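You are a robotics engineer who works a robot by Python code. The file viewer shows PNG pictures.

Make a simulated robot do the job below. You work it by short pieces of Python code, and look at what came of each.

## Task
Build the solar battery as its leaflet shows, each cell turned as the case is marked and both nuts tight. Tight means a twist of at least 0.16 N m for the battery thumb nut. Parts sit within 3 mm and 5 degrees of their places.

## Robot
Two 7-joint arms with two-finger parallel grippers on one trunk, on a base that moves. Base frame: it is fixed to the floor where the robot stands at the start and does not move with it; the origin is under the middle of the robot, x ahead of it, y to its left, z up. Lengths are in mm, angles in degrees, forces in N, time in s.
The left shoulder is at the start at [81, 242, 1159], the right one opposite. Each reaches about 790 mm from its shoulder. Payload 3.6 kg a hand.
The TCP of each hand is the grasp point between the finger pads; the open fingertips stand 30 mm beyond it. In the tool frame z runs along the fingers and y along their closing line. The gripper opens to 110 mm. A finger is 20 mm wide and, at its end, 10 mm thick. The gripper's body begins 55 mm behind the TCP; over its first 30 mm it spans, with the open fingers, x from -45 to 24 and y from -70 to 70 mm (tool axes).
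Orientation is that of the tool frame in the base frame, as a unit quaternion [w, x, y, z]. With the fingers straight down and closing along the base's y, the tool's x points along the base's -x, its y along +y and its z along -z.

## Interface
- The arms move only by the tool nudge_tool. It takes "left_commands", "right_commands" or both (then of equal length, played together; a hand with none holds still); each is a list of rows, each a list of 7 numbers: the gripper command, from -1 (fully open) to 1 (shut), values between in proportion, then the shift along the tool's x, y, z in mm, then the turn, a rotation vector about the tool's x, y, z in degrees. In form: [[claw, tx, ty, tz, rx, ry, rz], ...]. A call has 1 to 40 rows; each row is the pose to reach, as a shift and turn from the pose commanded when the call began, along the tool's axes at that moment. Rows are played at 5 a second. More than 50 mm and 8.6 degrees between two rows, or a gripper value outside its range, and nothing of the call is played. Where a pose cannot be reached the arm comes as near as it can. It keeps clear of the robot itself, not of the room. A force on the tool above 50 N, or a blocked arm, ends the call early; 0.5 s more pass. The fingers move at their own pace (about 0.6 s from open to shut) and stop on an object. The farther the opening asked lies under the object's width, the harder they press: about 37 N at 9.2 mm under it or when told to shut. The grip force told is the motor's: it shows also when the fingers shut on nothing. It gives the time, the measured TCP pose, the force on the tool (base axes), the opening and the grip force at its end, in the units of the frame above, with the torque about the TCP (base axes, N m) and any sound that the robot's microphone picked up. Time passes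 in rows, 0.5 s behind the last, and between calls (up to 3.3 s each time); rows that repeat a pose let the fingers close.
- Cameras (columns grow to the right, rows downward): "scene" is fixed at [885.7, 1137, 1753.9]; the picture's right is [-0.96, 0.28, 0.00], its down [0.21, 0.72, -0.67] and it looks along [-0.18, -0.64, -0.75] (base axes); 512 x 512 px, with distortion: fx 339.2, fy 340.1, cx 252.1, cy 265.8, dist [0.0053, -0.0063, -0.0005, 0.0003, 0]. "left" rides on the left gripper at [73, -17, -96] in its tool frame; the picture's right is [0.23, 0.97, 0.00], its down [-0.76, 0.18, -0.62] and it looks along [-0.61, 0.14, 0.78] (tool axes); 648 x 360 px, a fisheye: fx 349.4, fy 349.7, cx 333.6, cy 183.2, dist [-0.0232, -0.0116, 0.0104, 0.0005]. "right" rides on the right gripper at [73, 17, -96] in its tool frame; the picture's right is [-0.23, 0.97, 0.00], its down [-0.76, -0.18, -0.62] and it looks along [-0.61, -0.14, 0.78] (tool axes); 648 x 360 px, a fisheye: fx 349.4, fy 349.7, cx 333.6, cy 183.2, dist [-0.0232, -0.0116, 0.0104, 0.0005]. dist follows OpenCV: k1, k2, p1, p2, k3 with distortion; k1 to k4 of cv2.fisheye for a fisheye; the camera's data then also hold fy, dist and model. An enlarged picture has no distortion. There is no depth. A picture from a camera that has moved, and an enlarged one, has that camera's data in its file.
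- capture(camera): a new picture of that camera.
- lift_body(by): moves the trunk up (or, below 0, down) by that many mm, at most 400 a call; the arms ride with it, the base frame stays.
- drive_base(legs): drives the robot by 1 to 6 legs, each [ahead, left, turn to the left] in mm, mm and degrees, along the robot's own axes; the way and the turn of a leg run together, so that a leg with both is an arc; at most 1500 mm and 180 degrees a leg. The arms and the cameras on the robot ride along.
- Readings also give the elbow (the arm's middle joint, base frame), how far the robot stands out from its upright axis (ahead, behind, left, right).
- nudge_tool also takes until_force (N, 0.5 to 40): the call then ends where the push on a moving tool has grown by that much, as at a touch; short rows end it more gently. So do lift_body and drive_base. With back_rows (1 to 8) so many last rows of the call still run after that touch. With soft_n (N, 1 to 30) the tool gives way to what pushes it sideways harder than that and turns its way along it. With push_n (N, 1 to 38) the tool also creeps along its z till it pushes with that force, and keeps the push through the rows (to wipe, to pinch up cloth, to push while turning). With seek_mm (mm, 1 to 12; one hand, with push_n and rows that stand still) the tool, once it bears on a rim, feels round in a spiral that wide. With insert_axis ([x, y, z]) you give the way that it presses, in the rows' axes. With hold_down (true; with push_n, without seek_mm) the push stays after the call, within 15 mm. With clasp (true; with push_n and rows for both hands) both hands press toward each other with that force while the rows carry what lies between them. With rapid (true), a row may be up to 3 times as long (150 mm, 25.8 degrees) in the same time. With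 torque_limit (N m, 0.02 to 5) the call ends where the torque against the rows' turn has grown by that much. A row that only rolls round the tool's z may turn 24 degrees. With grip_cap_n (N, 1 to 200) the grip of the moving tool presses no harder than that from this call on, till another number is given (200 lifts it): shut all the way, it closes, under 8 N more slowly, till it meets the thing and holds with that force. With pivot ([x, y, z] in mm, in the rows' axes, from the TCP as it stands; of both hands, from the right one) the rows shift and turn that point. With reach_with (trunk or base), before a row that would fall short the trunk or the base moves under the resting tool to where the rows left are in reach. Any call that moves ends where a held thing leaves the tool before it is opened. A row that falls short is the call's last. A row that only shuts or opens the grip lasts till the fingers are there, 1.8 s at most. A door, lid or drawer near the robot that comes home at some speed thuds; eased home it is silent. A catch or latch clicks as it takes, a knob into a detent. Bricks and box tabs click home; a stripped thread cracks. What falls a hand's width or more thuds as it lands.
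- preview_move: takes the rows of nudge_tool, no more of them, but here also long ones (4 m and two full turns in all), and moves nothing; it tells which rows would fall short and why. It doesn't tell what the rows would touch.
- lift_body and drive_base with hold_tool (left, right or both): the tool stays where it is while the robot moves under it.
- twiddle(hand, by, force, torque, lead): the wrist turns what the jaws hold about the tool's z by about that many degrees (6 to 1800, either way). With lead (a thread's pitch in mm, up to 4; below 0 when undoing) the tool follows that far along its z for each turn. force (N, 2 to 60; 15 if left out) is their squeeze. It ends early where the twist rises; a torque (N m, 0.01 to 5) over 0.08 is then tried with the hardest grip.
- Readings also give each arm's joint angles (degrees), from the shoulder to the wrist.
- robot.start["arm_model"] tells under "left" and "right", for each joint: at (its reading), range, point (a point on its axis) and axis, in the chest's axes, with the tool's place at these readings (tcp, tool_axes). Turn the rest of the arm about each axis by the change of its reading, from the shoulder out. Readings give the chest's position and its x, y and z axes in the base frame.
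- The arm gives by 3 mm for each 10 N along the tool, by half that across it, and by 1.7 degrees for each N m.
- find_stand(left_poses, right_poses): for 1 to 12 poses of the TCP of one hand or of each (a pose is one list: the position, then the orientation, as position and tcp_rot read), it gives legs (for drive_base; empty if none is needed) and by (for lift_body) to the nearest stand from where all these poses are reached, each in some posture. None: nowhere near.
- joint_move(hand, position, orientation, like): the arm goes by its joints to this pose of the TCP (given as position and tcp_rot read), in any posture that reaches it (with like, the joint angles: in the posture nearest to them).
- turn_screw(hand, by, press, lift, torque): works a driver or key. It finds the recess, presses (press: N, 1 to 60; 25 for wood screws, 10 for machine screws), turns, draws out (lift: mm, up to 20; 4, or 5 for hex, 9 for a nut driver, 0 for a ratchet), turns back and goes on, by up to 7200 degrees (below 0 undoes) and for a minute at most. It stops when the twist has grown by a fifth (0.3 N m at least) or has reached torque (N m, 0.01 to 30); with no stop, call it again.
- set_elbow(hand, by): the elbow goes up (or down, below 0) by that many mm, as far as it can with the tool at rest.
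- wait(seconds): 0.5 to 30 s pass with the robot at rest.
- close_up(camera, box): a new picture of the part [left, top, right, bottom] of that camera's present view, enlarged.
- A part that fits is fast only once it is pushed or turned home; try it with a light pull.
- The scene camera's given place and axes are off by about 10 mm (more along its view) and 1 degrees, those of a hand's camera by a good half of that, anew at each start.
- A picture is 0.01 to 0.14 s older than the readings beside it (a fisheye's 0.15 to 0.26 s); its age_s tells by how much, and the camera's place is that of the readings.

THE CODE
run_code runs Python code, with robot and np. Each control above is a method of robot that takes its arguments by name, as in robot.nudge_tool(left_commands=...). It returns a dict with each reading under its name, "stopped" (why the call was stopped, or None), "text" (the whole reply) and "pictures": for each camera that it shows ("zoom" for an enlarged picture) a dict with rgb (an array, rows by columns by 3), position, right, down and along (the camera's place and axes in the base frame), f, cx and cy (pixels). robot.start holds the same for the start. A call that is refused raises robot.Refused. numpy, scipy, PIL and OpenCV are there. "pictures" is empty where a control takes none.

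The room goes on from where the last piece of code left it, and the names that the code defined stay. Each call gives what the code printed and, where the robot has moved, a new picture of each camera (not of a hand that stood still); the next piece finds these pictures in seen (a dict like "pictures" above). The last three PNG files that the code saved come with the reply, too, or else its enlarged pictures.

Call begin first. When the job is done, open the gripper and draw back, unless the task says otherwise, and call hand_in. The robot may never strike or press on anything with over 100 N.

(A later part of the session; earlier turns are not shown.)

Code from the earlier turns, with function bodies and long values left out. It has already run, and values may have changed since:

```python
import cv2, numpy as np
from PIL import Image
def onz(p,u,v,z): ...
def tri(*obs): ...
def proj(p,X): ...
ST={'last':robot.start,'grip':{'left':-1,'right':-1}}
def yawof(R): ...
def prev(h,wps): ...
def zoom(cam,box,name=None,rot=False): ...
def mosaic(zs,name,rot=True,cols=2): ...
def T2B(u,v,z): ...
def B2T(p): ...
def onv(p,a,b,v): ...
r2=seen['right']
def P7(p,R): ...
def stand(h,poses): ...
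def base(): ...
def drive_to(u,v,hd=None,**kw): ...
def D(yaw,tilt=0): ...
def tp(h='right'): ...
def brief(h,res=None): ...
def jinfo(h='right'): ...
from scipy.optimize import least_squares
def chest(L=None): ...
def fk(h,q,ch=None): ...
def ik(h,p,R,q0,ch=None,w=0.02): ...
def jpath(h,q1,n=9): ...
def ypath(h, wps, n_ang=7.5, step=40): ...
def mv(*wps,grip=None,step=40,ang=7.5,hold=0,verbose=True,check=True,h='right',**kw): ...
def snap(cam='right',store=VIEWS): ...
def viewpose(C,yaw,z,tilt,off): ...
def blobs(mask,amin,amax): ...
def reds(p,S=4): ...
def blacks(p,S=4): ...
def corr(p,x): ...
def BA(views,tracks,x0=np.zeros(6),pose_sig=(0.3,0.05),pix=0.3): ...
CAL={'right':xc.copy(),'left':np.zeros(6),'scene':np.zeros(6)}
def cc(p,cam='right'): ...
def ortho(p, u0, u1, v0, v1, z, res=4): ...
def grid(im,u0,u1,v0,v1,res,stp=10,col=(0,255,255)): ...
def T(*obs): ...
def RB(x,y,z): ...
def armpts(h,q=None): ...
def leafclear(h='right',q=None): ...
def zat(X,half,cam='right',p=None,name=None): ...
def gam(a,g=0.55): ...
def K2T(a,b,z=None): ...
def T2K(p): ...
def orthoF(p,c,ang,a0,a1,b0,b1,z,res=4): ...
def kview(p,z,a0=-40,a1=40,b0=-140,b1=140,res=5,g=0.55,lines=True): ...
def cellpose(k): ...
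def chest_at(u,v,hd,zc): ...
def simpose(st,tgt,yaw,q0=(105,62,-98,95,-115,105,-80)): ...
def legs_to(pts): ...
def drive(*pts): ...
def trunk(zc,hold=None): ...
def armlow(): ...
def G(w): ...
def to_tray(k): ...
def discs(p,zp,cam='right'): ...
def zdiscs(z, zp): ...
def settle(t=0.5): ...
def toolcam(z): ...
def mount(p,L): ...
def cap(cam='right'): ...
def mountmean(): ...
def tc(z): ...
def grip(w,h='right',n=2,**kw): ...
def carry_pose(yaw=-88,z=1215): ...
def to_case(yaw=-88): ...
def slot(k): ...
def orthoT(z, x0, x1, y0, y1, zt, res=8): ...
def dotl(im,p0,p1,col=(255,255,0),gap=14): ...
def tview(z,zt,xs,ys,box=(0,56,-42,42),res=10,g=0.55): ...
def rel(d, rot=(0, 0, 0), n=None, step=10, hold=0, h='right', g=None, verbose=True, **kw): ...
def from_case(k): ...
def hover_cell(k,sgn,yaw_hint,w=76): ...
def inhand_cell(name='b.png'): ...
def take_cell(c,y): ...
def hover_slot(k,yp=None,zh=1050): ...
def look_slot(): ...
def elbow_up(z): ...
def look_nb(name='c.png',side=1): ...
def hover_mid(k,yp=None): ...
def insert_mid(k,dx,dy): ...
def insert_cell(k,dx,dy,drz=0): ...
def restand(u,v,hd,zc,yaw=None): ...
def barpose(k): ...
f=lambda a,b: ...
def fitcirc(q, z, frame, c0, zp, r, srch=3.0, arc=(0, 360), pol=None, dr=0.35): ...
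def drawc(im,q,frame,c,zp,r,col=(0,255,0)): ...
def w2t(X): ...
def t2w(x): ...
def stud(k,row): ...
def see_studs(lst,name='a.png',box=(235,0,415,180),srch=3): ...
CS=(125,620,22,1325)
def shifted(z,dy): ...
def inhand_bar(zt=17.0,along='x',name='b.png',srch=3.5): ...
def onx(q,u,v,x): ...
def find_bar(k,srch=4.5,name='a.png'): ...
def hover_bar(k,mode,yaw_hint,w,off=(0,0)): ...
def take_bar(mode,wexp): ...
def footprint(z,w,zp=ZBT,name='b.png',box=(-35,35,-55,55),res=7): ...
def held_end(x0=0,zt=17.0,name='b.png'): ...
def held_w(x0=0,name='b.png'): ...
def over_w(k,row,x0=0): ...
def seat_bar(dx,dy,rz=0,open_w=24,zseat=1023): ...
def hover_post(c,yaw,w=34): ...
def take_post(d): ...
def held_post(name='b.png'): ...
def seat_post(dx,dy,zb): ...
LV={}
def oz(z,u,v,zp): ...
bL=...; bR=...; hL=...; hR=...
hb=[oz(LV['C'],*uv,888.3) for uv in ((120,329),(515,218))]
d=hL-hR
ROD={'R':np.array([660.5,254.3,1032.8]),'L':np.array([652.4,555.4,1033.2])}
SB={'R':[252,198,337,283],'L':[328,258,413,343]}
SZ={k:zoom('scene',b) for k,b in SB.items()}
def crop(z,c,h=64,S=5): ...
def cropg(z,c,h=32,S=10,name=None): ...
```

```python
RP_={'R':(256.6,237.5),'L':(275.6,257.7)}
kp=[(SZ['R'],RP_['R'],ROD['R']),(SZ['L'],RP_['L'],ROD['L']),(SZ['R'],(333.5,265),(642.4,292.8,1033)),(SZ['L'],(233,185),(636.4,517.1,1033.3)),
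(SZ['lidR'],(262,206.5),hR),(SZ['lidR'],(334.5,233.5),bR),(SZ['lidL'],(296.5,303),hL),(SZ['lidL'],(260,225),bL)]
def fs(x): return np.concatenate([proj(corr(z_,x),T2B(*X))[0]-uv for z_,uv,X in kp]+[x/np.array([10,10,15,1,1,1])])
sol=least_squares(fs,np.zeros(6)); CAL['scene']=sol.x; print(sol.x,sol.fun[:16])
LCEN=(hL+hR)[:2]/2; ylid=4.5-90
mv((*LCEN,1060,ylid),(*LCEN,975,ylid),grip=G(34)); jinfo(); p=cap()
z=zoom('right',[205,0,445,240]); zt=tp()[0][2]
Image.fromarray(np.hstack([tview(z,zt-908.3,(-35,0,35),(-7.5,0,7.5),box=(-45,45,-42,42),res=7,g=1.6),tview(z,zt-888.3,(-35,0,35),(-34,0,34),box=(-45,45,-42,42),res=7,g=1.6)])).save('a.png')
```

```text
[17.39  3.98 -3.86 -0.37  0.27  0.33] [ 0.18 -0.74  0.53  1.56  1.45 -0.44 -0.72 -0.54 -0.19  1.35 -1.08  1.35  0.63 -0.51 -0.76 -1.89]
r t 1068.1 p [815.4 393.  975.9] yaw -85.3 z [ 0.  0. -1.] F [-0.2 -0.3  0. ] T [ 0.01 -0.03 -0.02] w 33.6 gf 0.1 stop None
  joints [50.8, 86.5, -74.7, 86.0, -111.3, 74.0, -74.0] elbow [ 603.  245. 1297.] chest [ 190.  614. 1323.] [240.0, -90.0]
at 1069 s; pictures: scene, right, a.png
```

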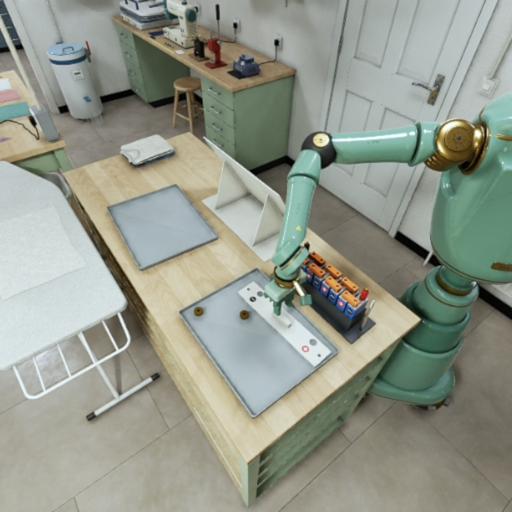

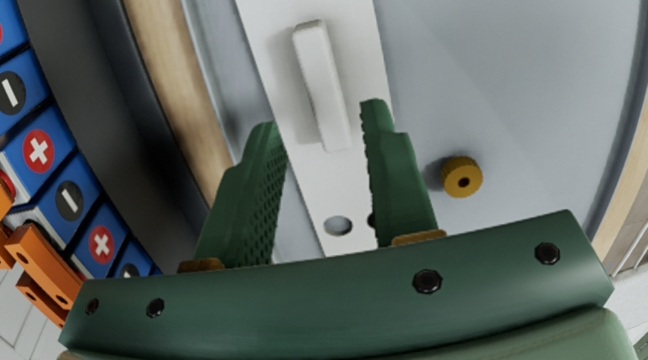

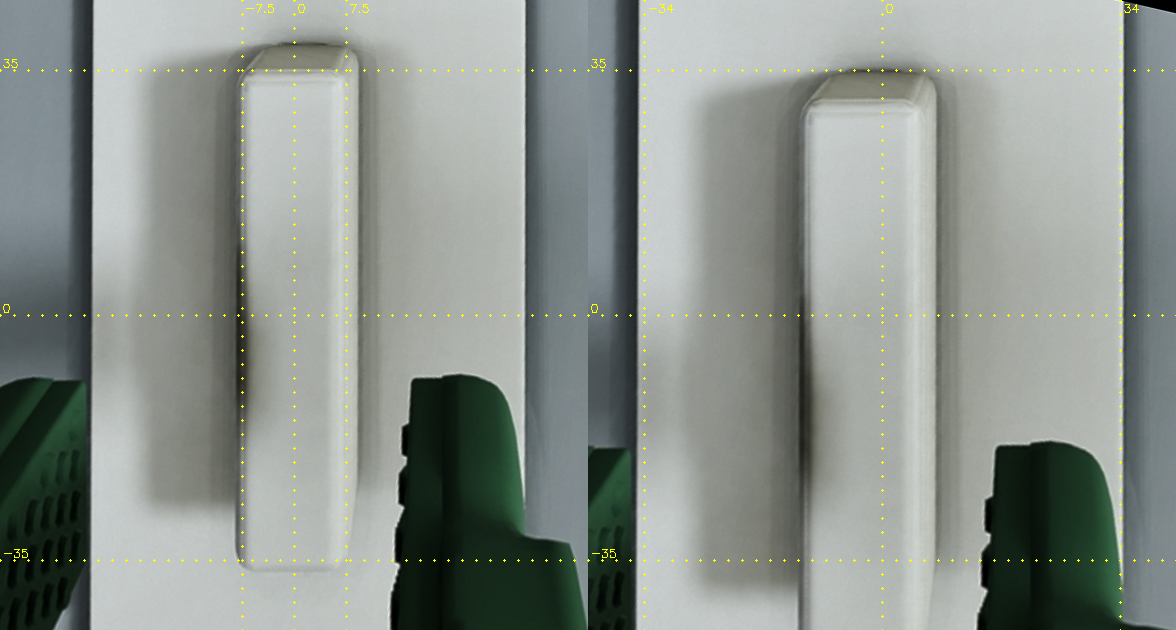

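```python
rel((-0.4,-0.3,0)); settle(); z0=tp()[0][2]
res=rel((0,0,z0-926),step=10,until_force=4); assert not res['stopped']
res=rel((0,0,12),step=1.2,until_force=4); settle(); brief('right'); zl=tp()[0][2]
rel((0,0,-2.0)); settle(); brief('right')
grip(3,n=3); settle(1.0); brief('right'); ST['zg']=tp()[0][2]
rel((0,0,-20),step=4); settle(1.0); brief('right')
z=zoom('right',[205,0,465,260]); ZL0=z
Image.fromarray(tview(z,31.5,(-35,0,35),(-34,0,34),box=(-110,55,-42,42),res=6,g=1.6)).save('a.png')
```

```text
r t 1069.0 p [815.8 391.3 975.7] yaw -85.3 z [ 0.  0. -1.] F [-0.8  0.9 -0.4] T [0. 0. 0.] w 33.6 gf 0.0 stop None
r t 1071.9 p [814.9 392.7 926.8] yaw -85.3 z [ 0.  0. -1.] F [-1.  -0.7  0.9] T [ 0.04 -0.   -0.01] w 33.6 gf 0.0 stop None
r t 1074.0 p [815.3 392.4 921.3] yaw -85.3 z [ 0.  0. -1.] F [-0.2 -1.5  2.2] T [-0.02  0.05  0.01] w 33.6 gf 0.4 stop stopped in row 8 (right hand): the force on the tool changed by as much as was asked; the commanded pose now lies on the row's line, as far along as the tool got
r t 1074.5 p [815.3 392.4 921.3] yaw -85.3 z [ 0.  0. -1.] F [ 0.5 -0.8  2.2] T [-0.04  0.04  0.03] w 33.6 gf 0.0 stop None
r t 1075.0 p [817.4 391.4 921.5] yaw -85.3 z [ 0.  0. -1.] F [-0.6 -0.6 -0.2] T [-0.01  0.04 -0.03] w 33.6 gf 0.1 stop None
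r t 1075.5 p [817.3 391.5 921.5] yaw -85.3 z [ 0.  0. -1.] F [-0.5  0.5  0.9] T [-0.03 -0.01  0.  ] w 33.6 gf 0.1 stop None
r t 1076.5 p [817.6 391.4 921.8] yaw -85.3 z [ 0.  0. -1.] F [ 0.4 -0.3  0.2] T [ 0.38 -0.01  0.03] w 15.3 gf 37.1 stop None
r t 1077.5 p [817.6 391.6 921.8] yaw -85.3 z [ 0.  0. -1.] F [ 0.1 -0.   0.1] T [-0.04 -0.01  0.01] w 15.3 gf 36.8 stop None
r t 1078.8 p [814.6 392.1 941.5] yaw -85.3 z [ 0.  0. -1.] F [ 0.2  0.2 -0.9] T [-0.03  0.01  0.04] w 15.3 gf 37.2 stop None
r t 1079.8 p [814.8 392.1 941.3] yaw -85.3 z [ 0.  0. -1.] F [ 0.6  0.5 -1.6] T [ 0.02 -0.03  0.02] w 15.3 gf 36.6 stop None
at 1080 s; pictures: scene, right, a.png
```

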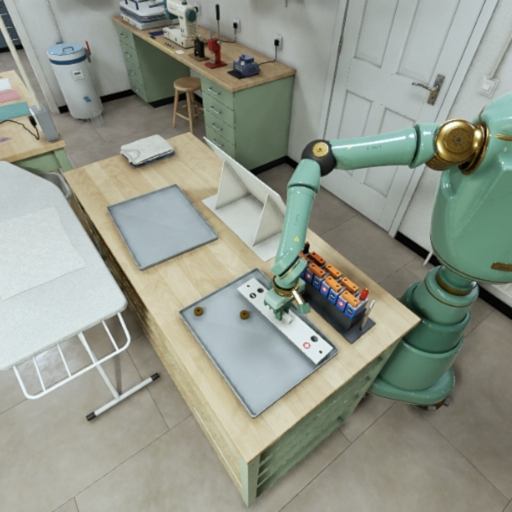

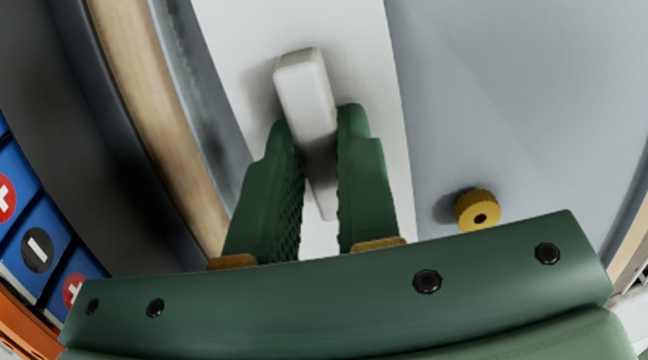

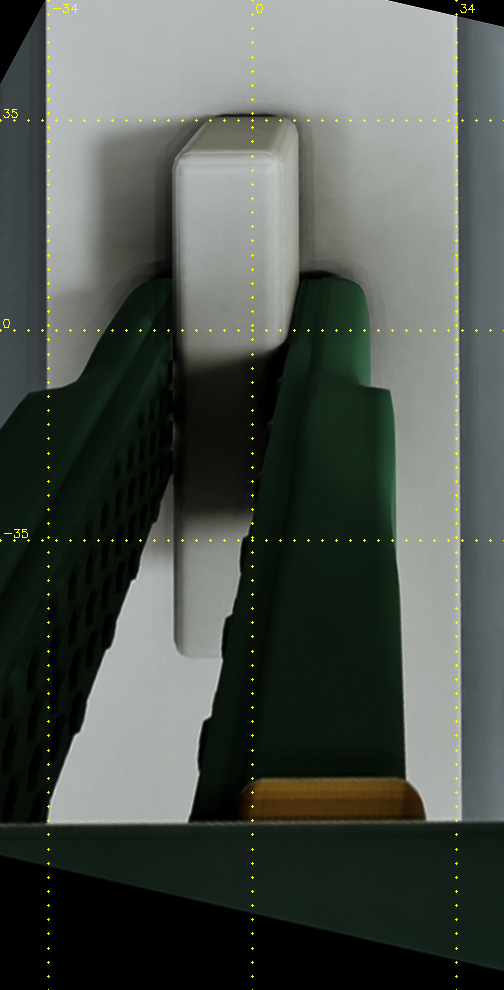

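```python
p0=tp()[0]; mv((p0[0],p0[1],1130,ylid),step=25)
restand(*CS,yaw=-88); elbow_up(1320)
RC=(ROD['R']+ROD['L'])[:2]/2; dd=ROD['L']-ROD['R']; yr=np.degrees(np.arctan2(dd[1],dd[0]))-180; print(RC,yr)
mv((*RC,1130,yr),(*RC,1082,yr),step=25); settle(); brief('right'); jinfo()
def lid_scene(zt_top=31.0,name='a.png'):
    out={}; ims=[]
    for k,sg in (('R',-1),('L',1)):
        z=zoom('scene',SB[k]); q=cc(z,'scene'); X=t2w((150.4*sg,0,zt_top)); im=z['rgb'].copy()
        c_,r_,sc=fitcirc(q,z,'T',X,X[2],4.9,4,pol=1,dr=0.5); drawc(im,q,'T',c_,X[2],r_)
        rod=B2T(onz(q,*RP_[k],1033)); out[k]=c_-rod[:2]
        print(k,'hole',c_,'z %.1f r %.2f sc %.1f'%(X[2],r_,sc),'pred',X[:2],'rod',rod[:2],'hole-rod',out[k])
        ims.append(cropg({'rgb':im},proj(q,T2B(*c_,X[2]))[0],h=52,S=6))
    Image.fromarray(np.hstack(ims)).save(name); return out
o=lid_scene()
```

```text
r t 1082.0 p [ 815.7  390.9 1129.4] yaw -85.3 z [ 0.  0. -1.] F [-0.1  0.1 -2.5] T [-0.04  0.01  0.04] w 15.3 gf 36.9 stop None
base [125.  622.8  22. ]
r t 1088.0 p [ 775.5  531.1 1129.5] yaw -88.4 z [ 0. -0. -1.] F [-0.3 -0.4 -1.5] T [-0.01 -0.04  0.02] w 15.3 gf 37.1 stop None
  joints [83.1, 38.6, -71.2, 64.7, -144.4, 121.3, -87.6] elbow [ 553.  344. 1287.] chest [ 141.  627. 1324.] None
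  joints [90.2, 39.8, -84.9, 64.8, -130.4, 112.6, -81.9] elbow [ 558.  344. 1313.] chest [ 144.  629. 1322.] None
[656.45 404.85] -88.45903716422674
r t 1091.2 p [ 657.4  403.4 1081.6] yaw -88.4 z [ 0. -0. -1.] F [ 0.   0.1 -2.6] T [ 0.01 -0.   -0.01] w 15.3 gf 37.4 stop None
r t 1091.7 p [ 656.7  404.9 1082.5] yaw -88.4 z [ 0. -0. -1.] F [ 0.8  0.5 -2. ] T [-0.01 -0.02 -0.01] w 15.3 gf 37.3 stop None
  joints [80.1, 72.6, -83.4, 105.9, -127.9, 103.4, -68.9] elbow [ 469.  188. 1298.] chest [ 144.  628. 1323.] None
R hole [661.36 254.57] z 1051.7 r 4.75 sc 9.5 pred [660.94 254.53] rod [661.08 254.8 ] hole-rod [ 0.27 -0.23]
L hole [653.32 555.03] z 1051.3 r 4.75 sc 10.8 pred [652.52 555.21] rod [651.79 554.66] hole-rod [1.54 0.37]
at 1092 s; pictures: scene, right, left, a.png
```

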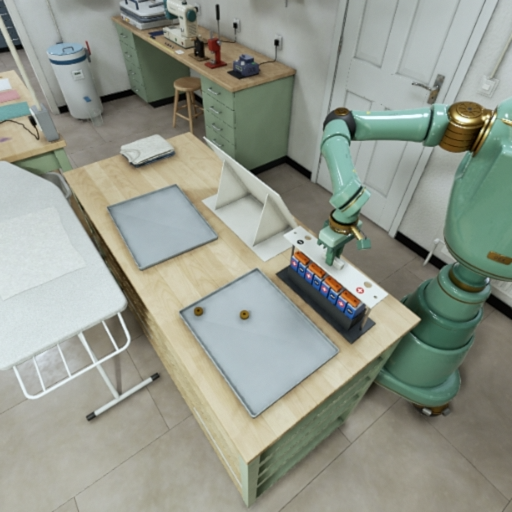

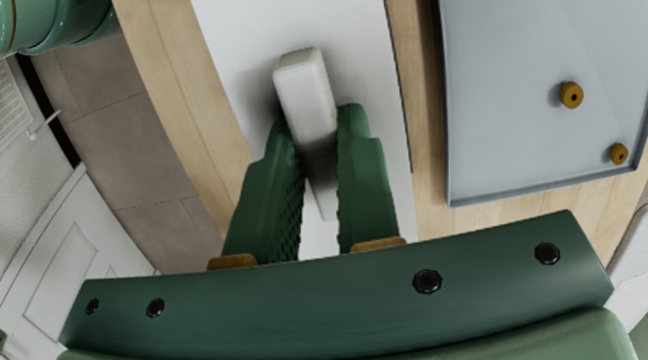

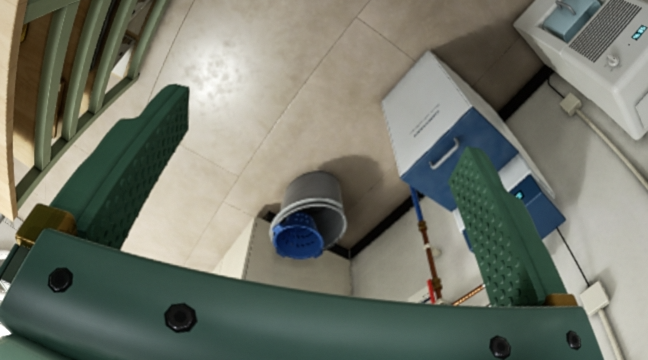

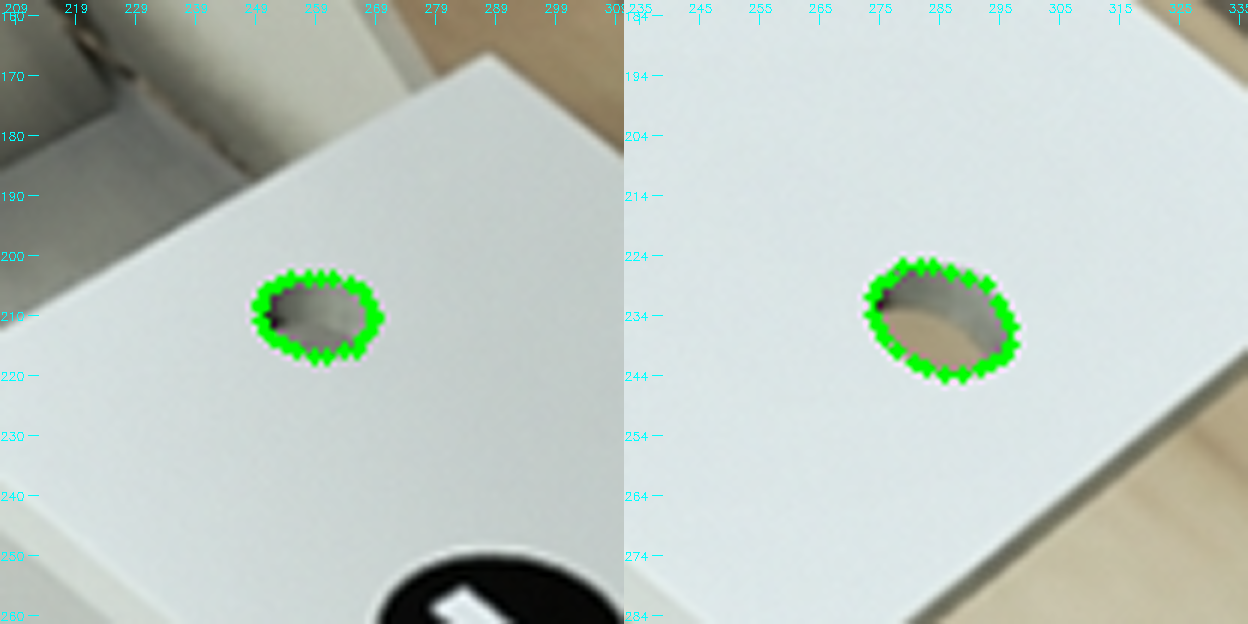

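```python
rel((0,-0.7,9),(0,0,-0.15),step=4); settle(); brief('right')
o=lid_scene()
```

```text
r t 1092.5 p [ 657.7  404.9 1075. ] yaw -88.4 z [ 0. -0. -1.] F [-0.1  0.4 -1.7] T [0.   0.03 0.01] w 15.3 gf 37.5 stop None
r t 1093.0 p [ 657.9  404.9 1075.2] yaw -88.4 z [ 0. -0. -1.] F [-0.1 -0.2 -2.4] T [0.04 0.01 0.  ] w 15.3 gf 36.8 stop None
R hole [661.71 255.71] z 1044.4 r 4.75 sc 9.7 pred [662.11 254.53] rod [661.08 254.8 ] hole-rod [0.62 0.91]
L hole [653.67 555.57] z 1044.0 r 4.90 sc 10.9 pred [653.69 555.21] rod [651.79 554.66] hole-rod [1.89 0.91]
at 1093 s; pictures: scene, right, a.png
```

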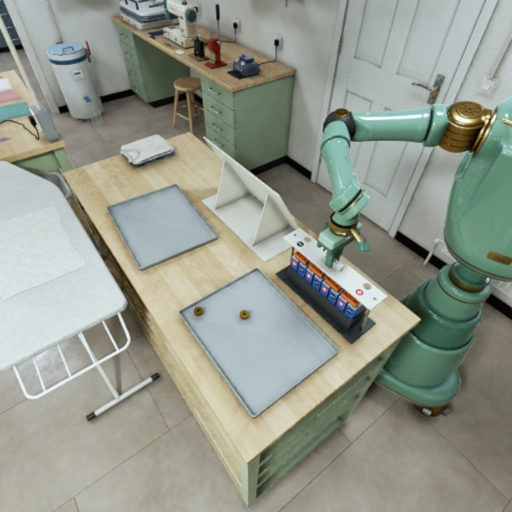

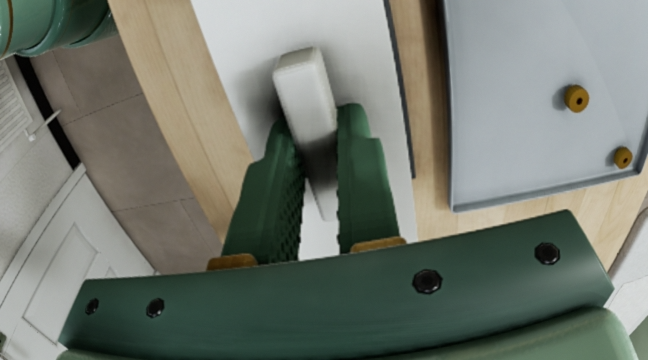

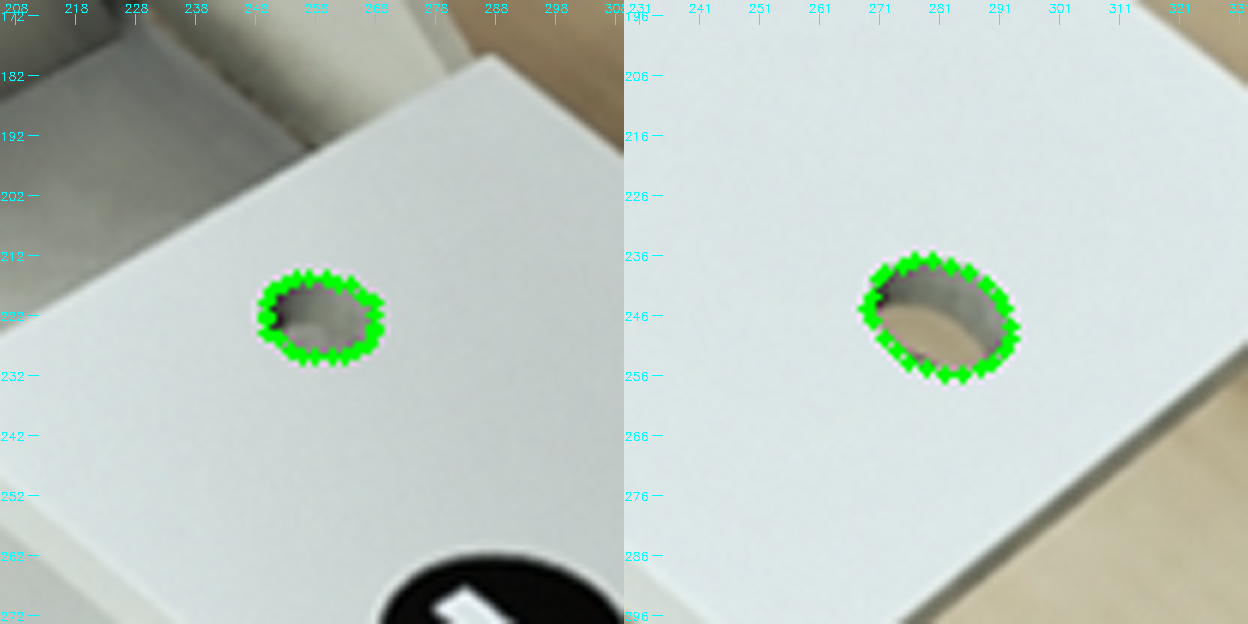

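```python
rel((-0.3,-0.4,0),(0,0,-0.15))
res=rel((0,0,14),step=0.8,until_force=3); settle(1.0); brief('right')
mosaic([zoom('scene',SB[k]) for k in 'RL'],'a.png',rot=False)
```

```text
r t 1093.6 p [ 656.7  404.3 1073.8] yaw -88.4 z [ 0. -0. -1.] F [-0.   0.5 -1.6] T [ 0.01 -0.   -0.01] w 15.3 gf 36.8 stop None
r t 1097.7 p [ 655.   404.1 1059.7] yaw -88.4 z [ 0. -0. -1.] F [ 0.2 -0.7 -2.1] T [ 0.01  0.01 -0.01] w 15.3 gf 36.8 stop None
r t 1098.7 p [ 655.   404.1 1059.8] yaw -88.4 z [ 0.   -0.01 -1.  ] F [ 0.2  0.5 -2. ] T [0.01 0.02 0.  ] w 15.3 gf 37.2 stop None
at 1099 s; pictures: scene, right, a.png
```

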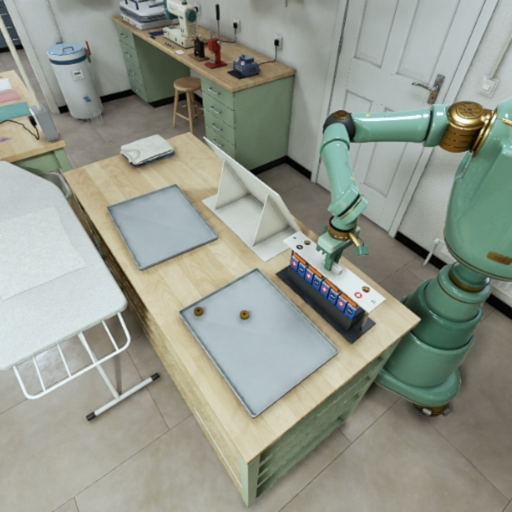

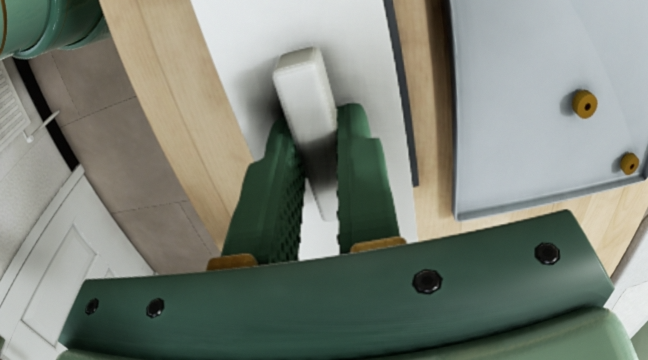

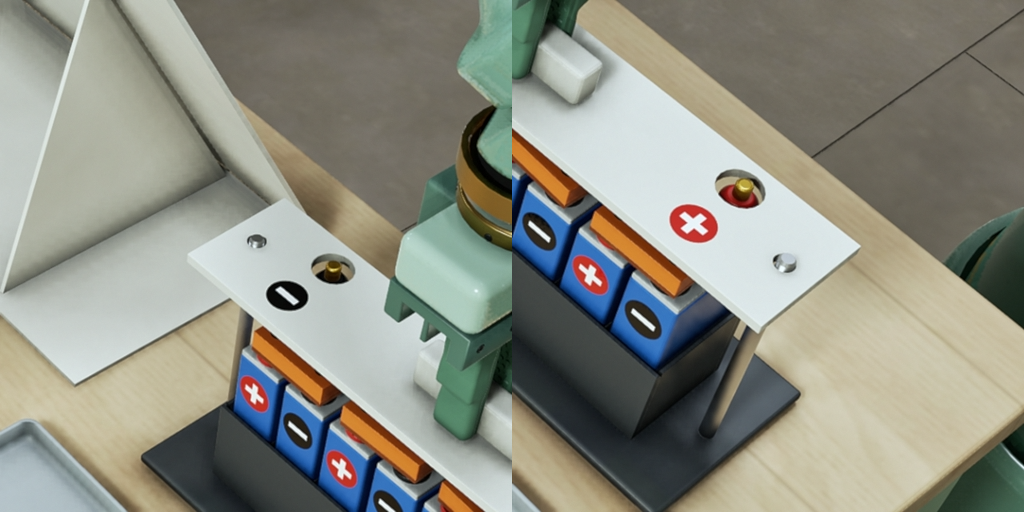

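```python
res=rel((0,0,24),step=1.2,until_force=6); settle(1.0); brief('right')
mosaic([zoom('scene',SB[k]) for k in 'RL'],'a.png',rot=False)
```

```text
r t 1102.5 p [ 655.8  404.7 1044.5] yaw -88.6 z [ 0.  0. -1.] F [-0.1 -0.7 -0.4] T [ 0.14  0.03 -0.03] w 15.3 gf 37.0 stop stopped in row 17 (right hand): the force on the tool changed by as much as was asked; the commanded pose now lies on the row's line, as far along as the tool got
r t 1103.5 p [ 655.9  404.7 1044.5] yaw -88.6 z [ 0. -0. -1.] F [-0.6 -0.6 -1.7] T [ 0.09  0.01 -0.02] w 15.3 gf 37.1 stop None
at 1104 s; pictures: scene, right, a.png
```

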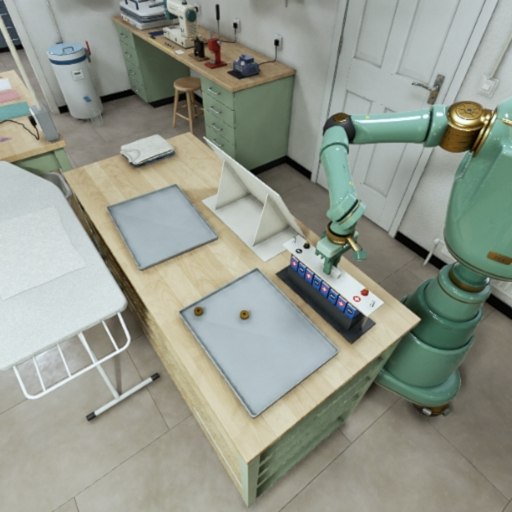

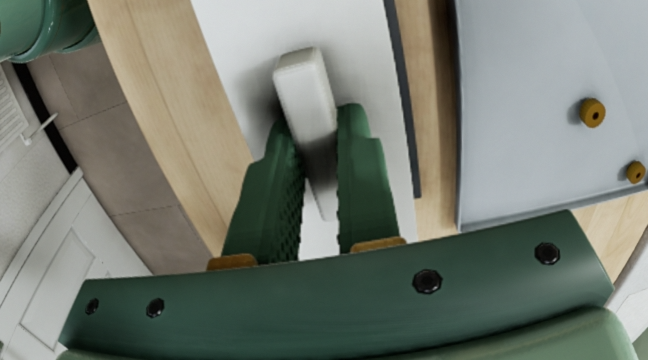

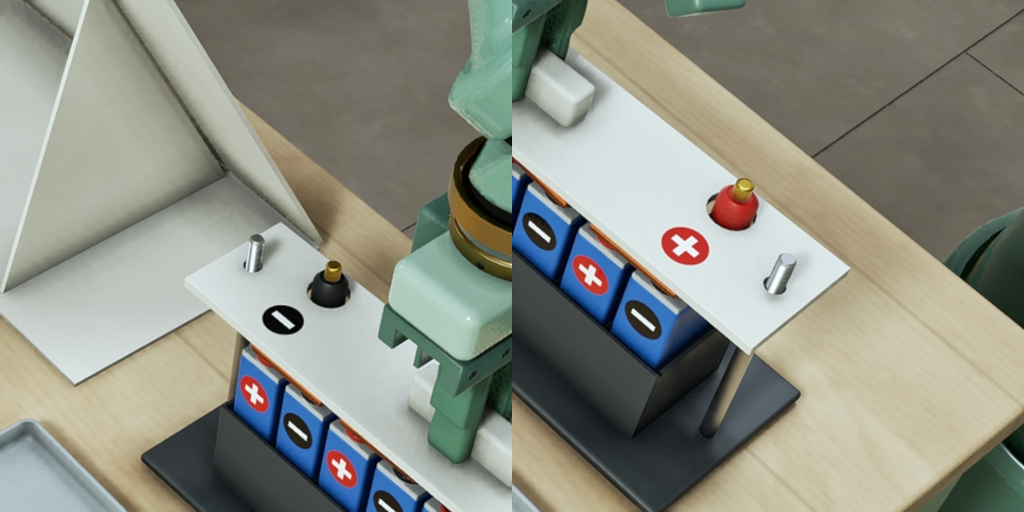

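```python
rel((0,0,3.5),step=1.2,hold=3); rel((0,0,-2.8))
grip(34); rel((0,0,-70),step=12); settle()
mosaic([zoom('scene',SB[k]) for k in 'RL'],'a.png',rot=False)
```

```text
r t 1104.8 p [ 655.4  404.4 1044.2] yaw -88.6 z [ 0.  0. -1.] F [0.3 0.8 8. ] T [ 0.14  0.12 -0.08] w 15.3 gf 36.9 stop None
r t 1105.2 p [ 655.9  403.8 1044. ] yaw -88.6 z [ 0.  0. -1.] F [ 0.1  0.1 -0.2] T [ 0.23 -0.05  0.05] w 15.3 gf 37.0 stop None
r t 1106.0 p [ 655.2  403.2 1042.5] yaw -87.8 z [ 0.  0. -1.] F [-0.4  0.5  0.2] T [-0.01  0.03  0.02] w 34.2 gf 0.1 stop None
r t 1107.6 p [ 654.2  403.9 1113.4] yaw -87.8 z [ 0.  0. -1.] F [-0.1 -0.4  0. ] T [ 0.04 -0.    0.01] w 34.2 gf 0.0 stop None
at 1108 s; pictures: scene, right, a.png
```

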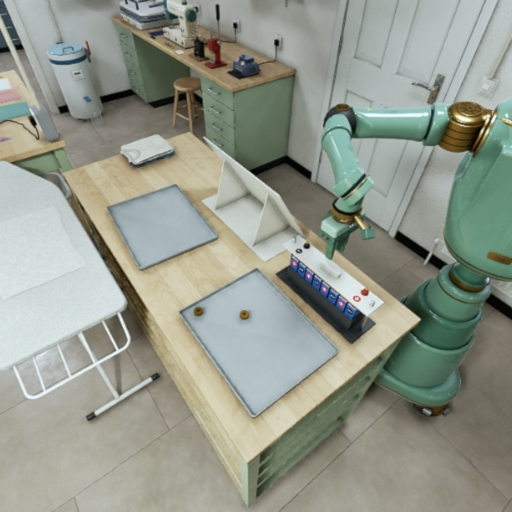

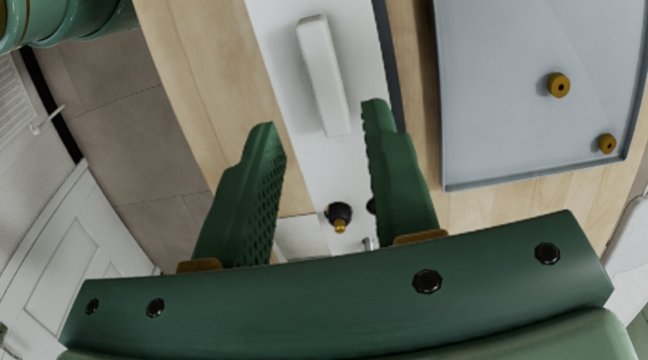

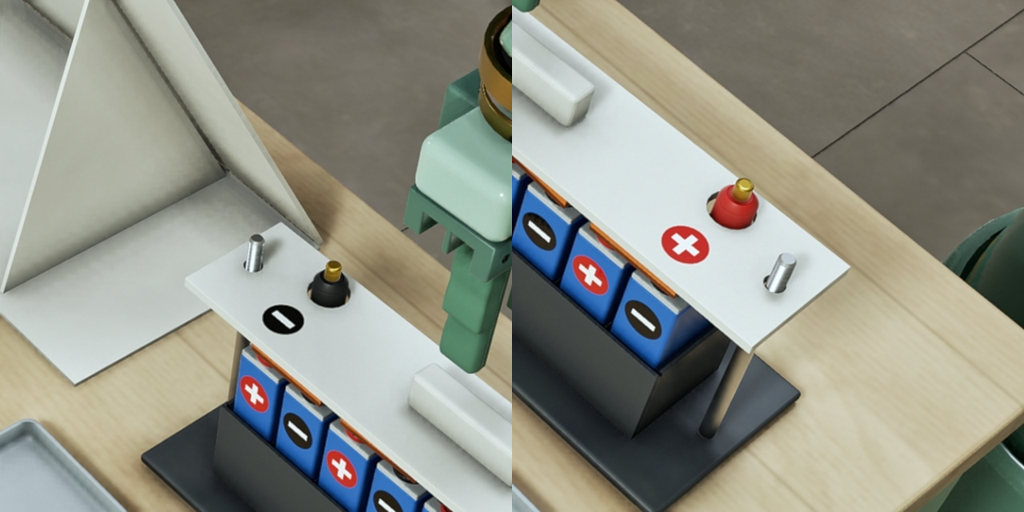

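```python
restand(185,480,55,1320,yaw=-90); print(leafclear())
N1=np.array([896.,315.])
mv((*N1,1080,-90),(*N1,985,-90),grip=G(50)); jinfo(); print(leafclear()); p=cap(); z1=zat((*N1,895),50,p=p)
mv((*N1,985,-200)); p=cap(); z2=zat((*N1,895),50,p=p)
mosaic([z1,z2],'a.png',rot=False)
```

```text
base [185.  478.3  54.8]
r t 1118.3 p [ 777.4  530.4 1128.9] yaw -90.3 z [ 0. -0. -1.] F [0.3 0.2 0.3] T [-0.   -0.01 -0.01] w 34.2 gf 0.0 stop None
  joints [81.5, 82.1, -77.9, 106.8, -127.7, 111.3, -46.5] elbow [ 694.  250. 1312.] chest [ 195.  493. 1323.] None
(178, 159)
r t 1120.7 p [896.2 314.1 984.4] yaw -90.2 z [-0. -0. -1.] F [-0.5  0.8  0.9] T [-0.01 -0.02 -0.03] w 50.6 gf 0.1 stop None
  joints [64.5, 92.4, -93.3, 73.6, -98.5, 70.7, -76.3] elbow [ 667.  199. 1316.] chest [ 195.  493. 1323.] [240.0, -90.0]
(145, 158)
r t 1124.5 p [895.4 315.4 984.5] yaw 160.0 z [ 0.  0. -1.] F [-0.9 -0.3 -0.5] T [-0.   -0.01  0.03] w 50.6 gf 0.1 stop None
at 1125 s; pictures: scene, right, left, a.png
```

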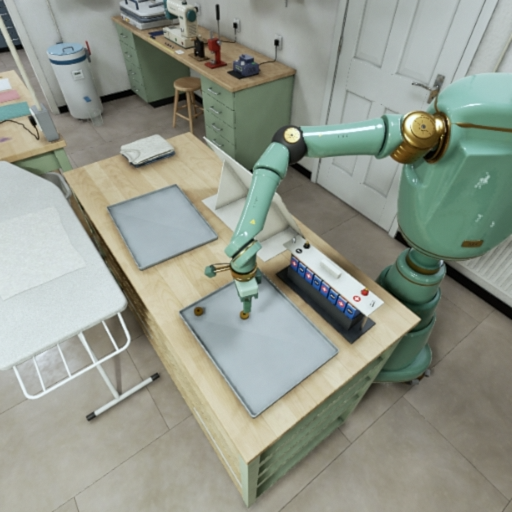

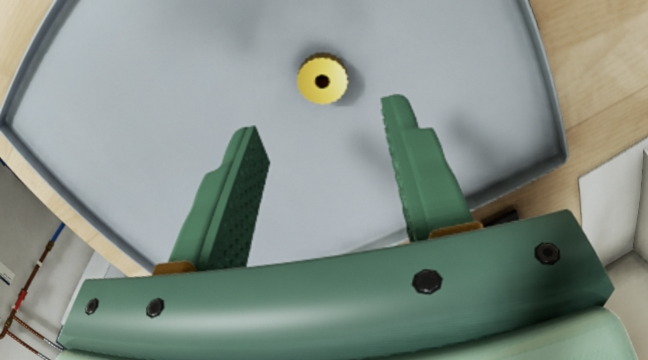

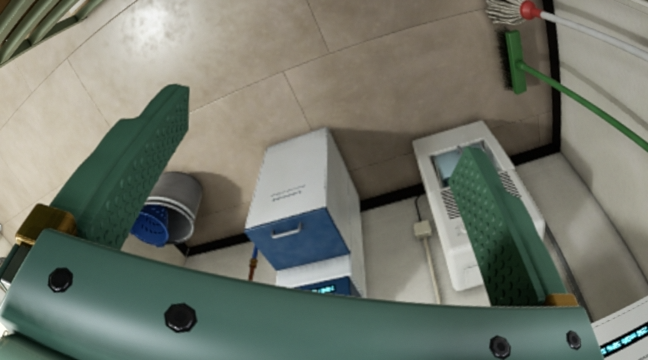

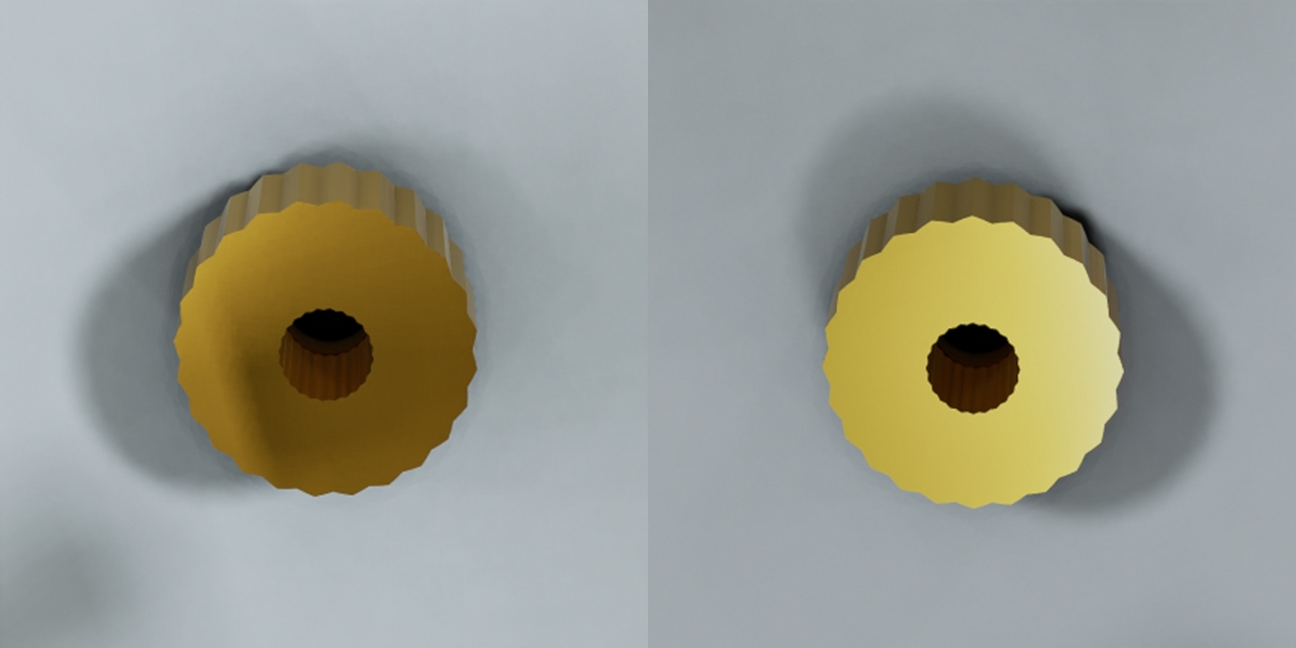

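```python
X,r_=T((z1,326,355),(z2,325,368)); print(X,r_)
for zp in (897,899,901):
    print(zp,'dia',np.linalg.norm(oz(z1,174,343,zp)-oz(z1,477,350,zp)),'bore',np.linalg.norm(oz(z1,279,355,zp)-oz(z1,373,355,zp)),'near edge top',oz(z1,326,201,zp)[:2])
print('near edge foot',oz(z1,326,162,884.4)[:2])
```

```text
[895.9 315.7 898.9] [0.1 0.1]
897 dia 28.649366814066475 bore 8.913233944501876 near edge top [899.13 328.8 ]
899 dia 28.33777247664826 bore 8.816292422435708 near edge top [899.32 329.4 ]
901 dia 28.02617813923032 bore 8.719350900369612 near edge top [899.51 330.01]
near edge foot [898.82 328.51]
at 1125 s; pictures: none, as the robot has not moved
```

```python
ZNT=898.4
def hover_nut(c,yaw,w=42):
    p0=tp()[0]
    mv((*c,max(p0[2],985),yaw),(*c,965,yaw),grip=G(w),verbose=False); jinfo(); print(leafclear()); p=cap()
    z=zat((*c,895),60,p=p); q=tc(z); x=w2t((*c,ZNT)); im=z['rgb'].copy()
    c1,r1,sc=fitcirc(q,z,'t',x,x[2],4.35,5); drawc(im,q,'t',c1,x[2],r1); drawc(im,q,'t',c1,x[2],14,(0,0,255))
    print('bore',c1,r1,sc); Image.fromarray(im).save('a.png'); return c1
def take_nut(d):
    rel((d[0],d[1],0)); settle(); z0=tp()[0][2]
    res=rel((0,0,z0-918),step=4,until_force=3); assert not res['stopped']
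    r_=grip(15,n=3); settle(); ST['zg']=tp()[0][2]; assert 24<r_['right_gripper_width']<29
    rel((0,0,-50),step=14)
def held_nut(name='b.png'):
    p=cap(); z=zoom('right',[245,70,405,230]); q=tc(z); im=z['rgb'].copy(); zt=ST['zg']-ZNT
    c1,r1,sc=fitcirc(q,z,'t',(0,0),zt,4.35,3); drawc(im,q,'t',c1,zt,r1); drawc(im,q,'t',c1,zt,14,(0,0,255)); drawc(im,q,'t',c1,zt+14,14,(255,0,255))
    print('held bore',c1,r1,sc,'zt',zt); Image.fromarray(im).save(name); return c1
c1=hover_nut((895.9,315.7),-90)
take_nut(c1); hn=held_nut()
```

```text
joints [53.0, 90.1, -84.9, 70.9, -95.3, 67.6, -76.8] elbow [ 671.  209. 1307.] chest [ 195.  493. 1323.] [250.0, -90.0]
(140, 151)
bore [-0.15  0.78] 4.35 7.47868016106109
r t 1129.5 p [896.2 313.7 966.3] yaw -90.2 z [-0.01 -0.   -1.  ] F [-0.2  0.2 -0.1] T [-0.    0.02  0.  ] w 42.3 gf 0.1 stop None
r t 1132.8 p [897.  316.9 917.8] yaw -90.2 z [-0.01 -0.   -1.  ] F [0.5 0.1 0.1] T [-0.02 -0.02  0.02] w 42.3 gf 0.0 stop None
r t 1133.8 p [896.1 315.7 919.1] yaw -90.2 z [-0.01 -0.   -1.  ] F [ 0.3 -0.7  0.2] T [-0.03  0.01 -0.04] w 26.7 gf 36.7 stop None
r t 1135.5 p [897.  316.6 967.9] yaw -90.2 z [-0.01 -0.   -1.  ] F [-0.1 -0.1  0.5] T [-0.01 -0.01 -0.03] w 26.7 gf 36.5 stop None
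held bore [-1.28 -0.52] 4.35 4.96582840899466 zt 20.699999999999932
at 1136 s; pictures: scene, right, a.png, b.png
```

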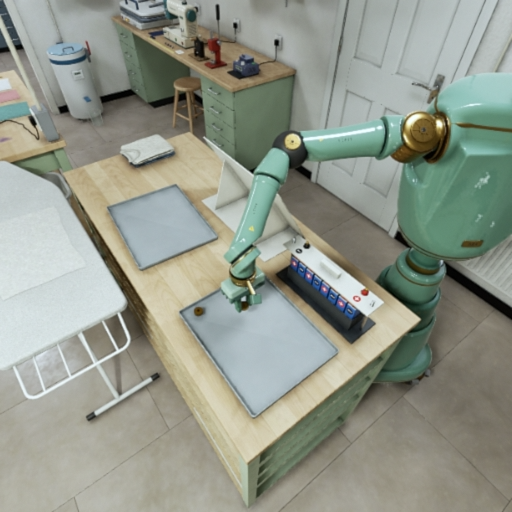

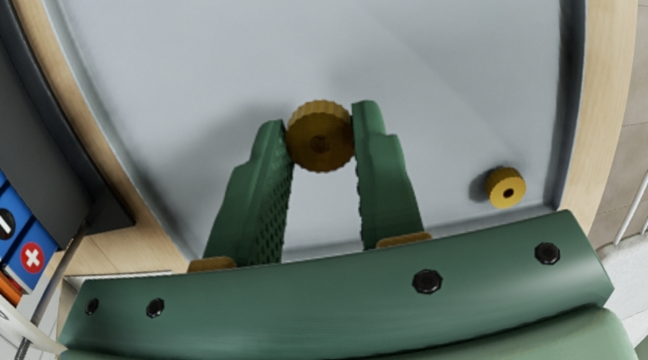

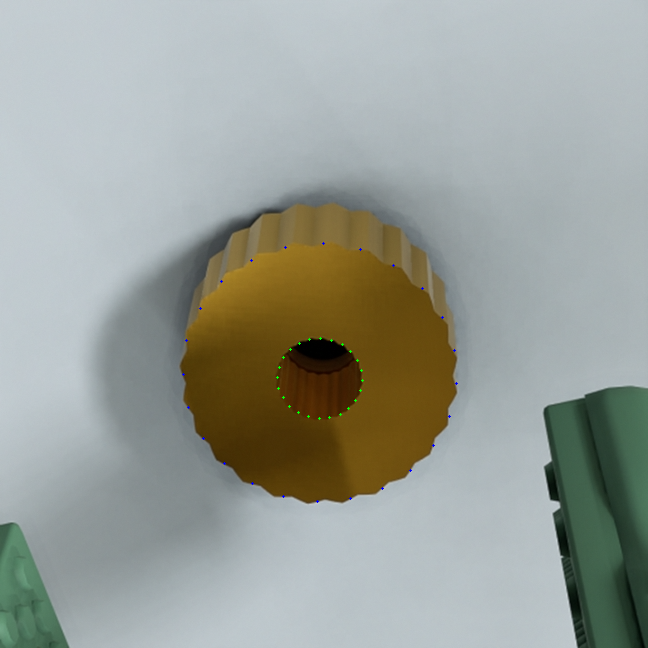

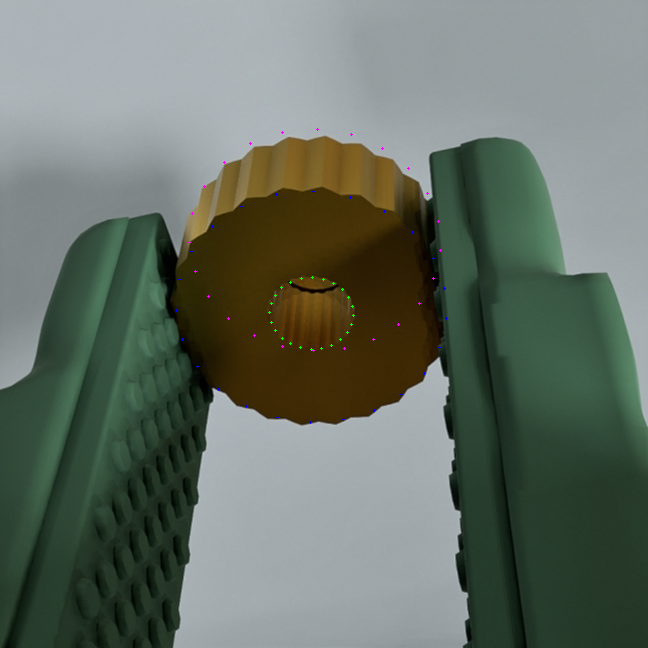

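```python
mv((890,330,1090,-90),verbose=False)
restand(*CS,yaw=-60); elbow_up(1320)
YS=-20
mv((*ROD['L'][:2],1135,YS),(*ROD['L'][:2],1112,YS),step=25); jinfo()
def see_rod(k,name='a.png'):
    p=cap(); brief('right'); z=zoom('right',[265,20,385,140]); q=tc(z); im=z['rgb'].copy(); x=w2t((*ROD[k][:2],1033))
    c_,r_,sc=fitcirc(q,z,'t',x,x[2],3.0,3.5); drawc(im,q,'t',c_,x[2],r_)
    print('rod',c_,r_,sc,'model',x); Image.fromarray(im).save(name); return c_
rc=see_rod('L')
zs=zoom('scene',[237,153,322,238],'b.png')
```

```text
base [124.7 621.4  21.8]
r t 1147.5 p [ 774.9  529.2 1132.4] yaw -59.6 z [-0. -0. -1.] F [-0.3  0.4  0.6] T [ 0.04 -0.03  0.  ] w 26.7 gf 36.7 stop None
  joints [82.6, 38.8, -68.6, 65.6, -147.2, 124.3, -117.7] elbow [ 556.  345. 1280.] chest [ 144.  627. 1319.] None
  joints [92.8, 40.4, -88.5, 65.5, -126.8, 111.1, -109.3] elbow [ 556.  338. 1317.] chest [ 143.  627. 1319.] None
r t 1150.4 p [ 651.7  555.8 1111.4] yaw -20.1 z [ 0.  0. -1.] F [-0.3 -0.4 -0.1] T [0.01 0.02 0.  ] w 26.7 gf 36.4 stop None
  joints [91.7, 50.3, -90.8, 101.6, -125.4, 106.9, -120.6] elbow [ 541.  290. 1312.] chest [ 144.  627. 1319.] [310.0, -50.0]
r t 1150.9 p [ 651.9  555.8 1111. ] yaw -20.1 z [ 0.  0. -1.] F [ 0.4  0.2 -0.9] T [ 0.04 -0.   -0.04] w 26.7 gf 36.3 stop None
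rod [0.12 0.2 ] 3.09 8.456307576089419 model [-0.44 -0.42 78.  ]
at 1151 s; pictures: scene, right, left, a.png, b.png
```

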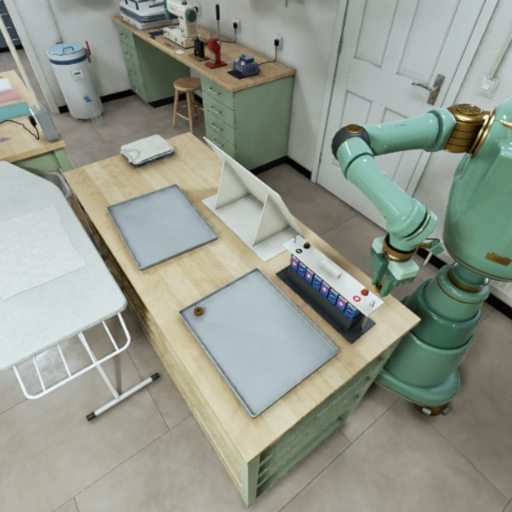

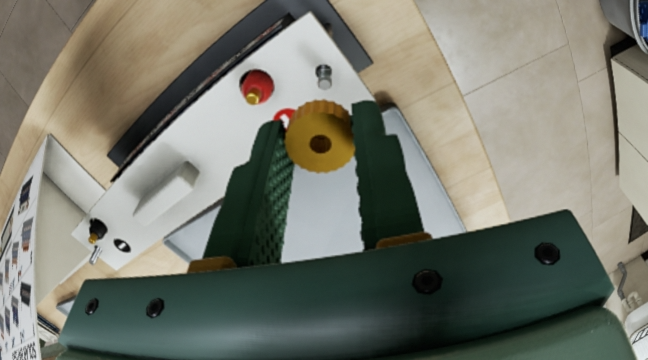

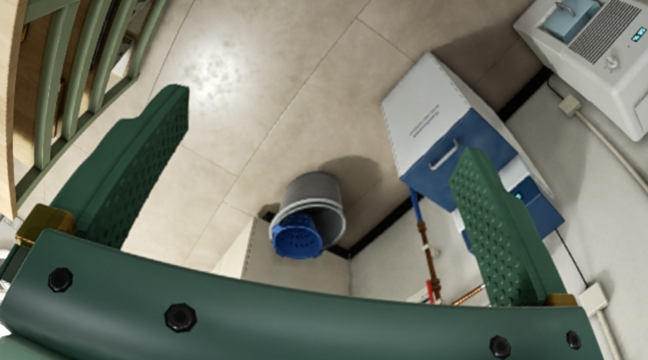

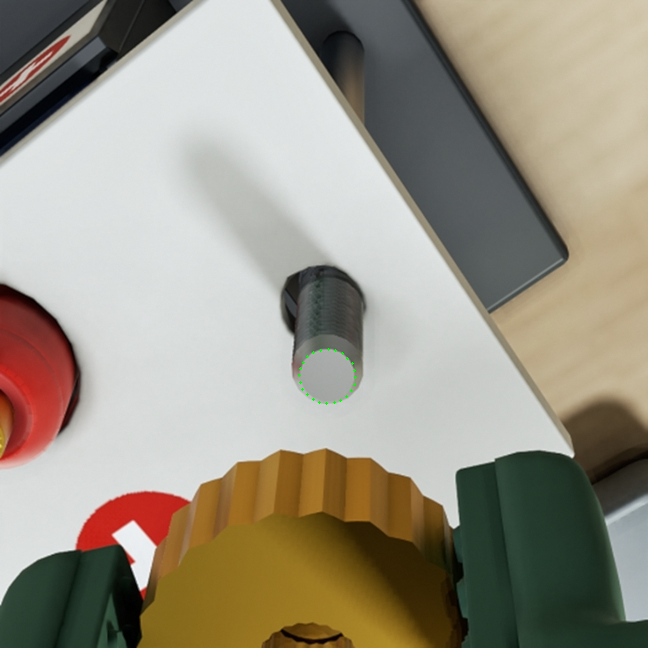

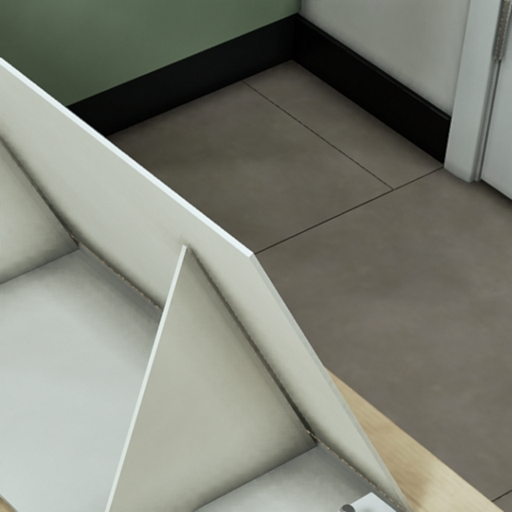

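```python
X,r_=tri((cc(zs,'scene'),252,254),(cc(r2),432,238)); print('leaflet corner',B2T(X),r_)
rel((0.4,0.2,38),step=12)
res=rel((0,0,16),step=0.8,until_force=3); settle(1.0); brief('right')
mosaic([zoom('scene',SB['L']),zoom('right',[245,70,405,230])],'a.png',rot=False)
```

```text
leaflet corner [ 657.61  182.56 1141.67] [11.72 11.72]
r t 1152.0 p [ 652.6  555.3 1074.5] yaw -20.1 z [ 0.  0. -1.] F [0.2 0.2 0.2] T [ 0.03 -0.01  0.03] w 26.7 gf 37.2 stop None
r t 1156.2 p [ 652.1  556.5 1060.1] yaw -20.1 z [ 0. -0. -1.] F [ 2.3 -2.3 -1.2] T [-0.05 -0.05 -0.02] w 26.7 gf 37.1 stop stopped in row 18 (right hand): the force on the tool changed by as much as was asked; the commanded pose now lies on the row's line, as far along as the tool got
r t 1157.2 p [ 652.1  556.5 1060.3] yaw -20.1 z [ 0. -0. -1.] F [ 0.9 -1.8 -1.1] T [-0.05  0.01 -0.02] w 26.7 gf 37.3 stop None
at 1157 s; pictures: scene, right, a.png
```

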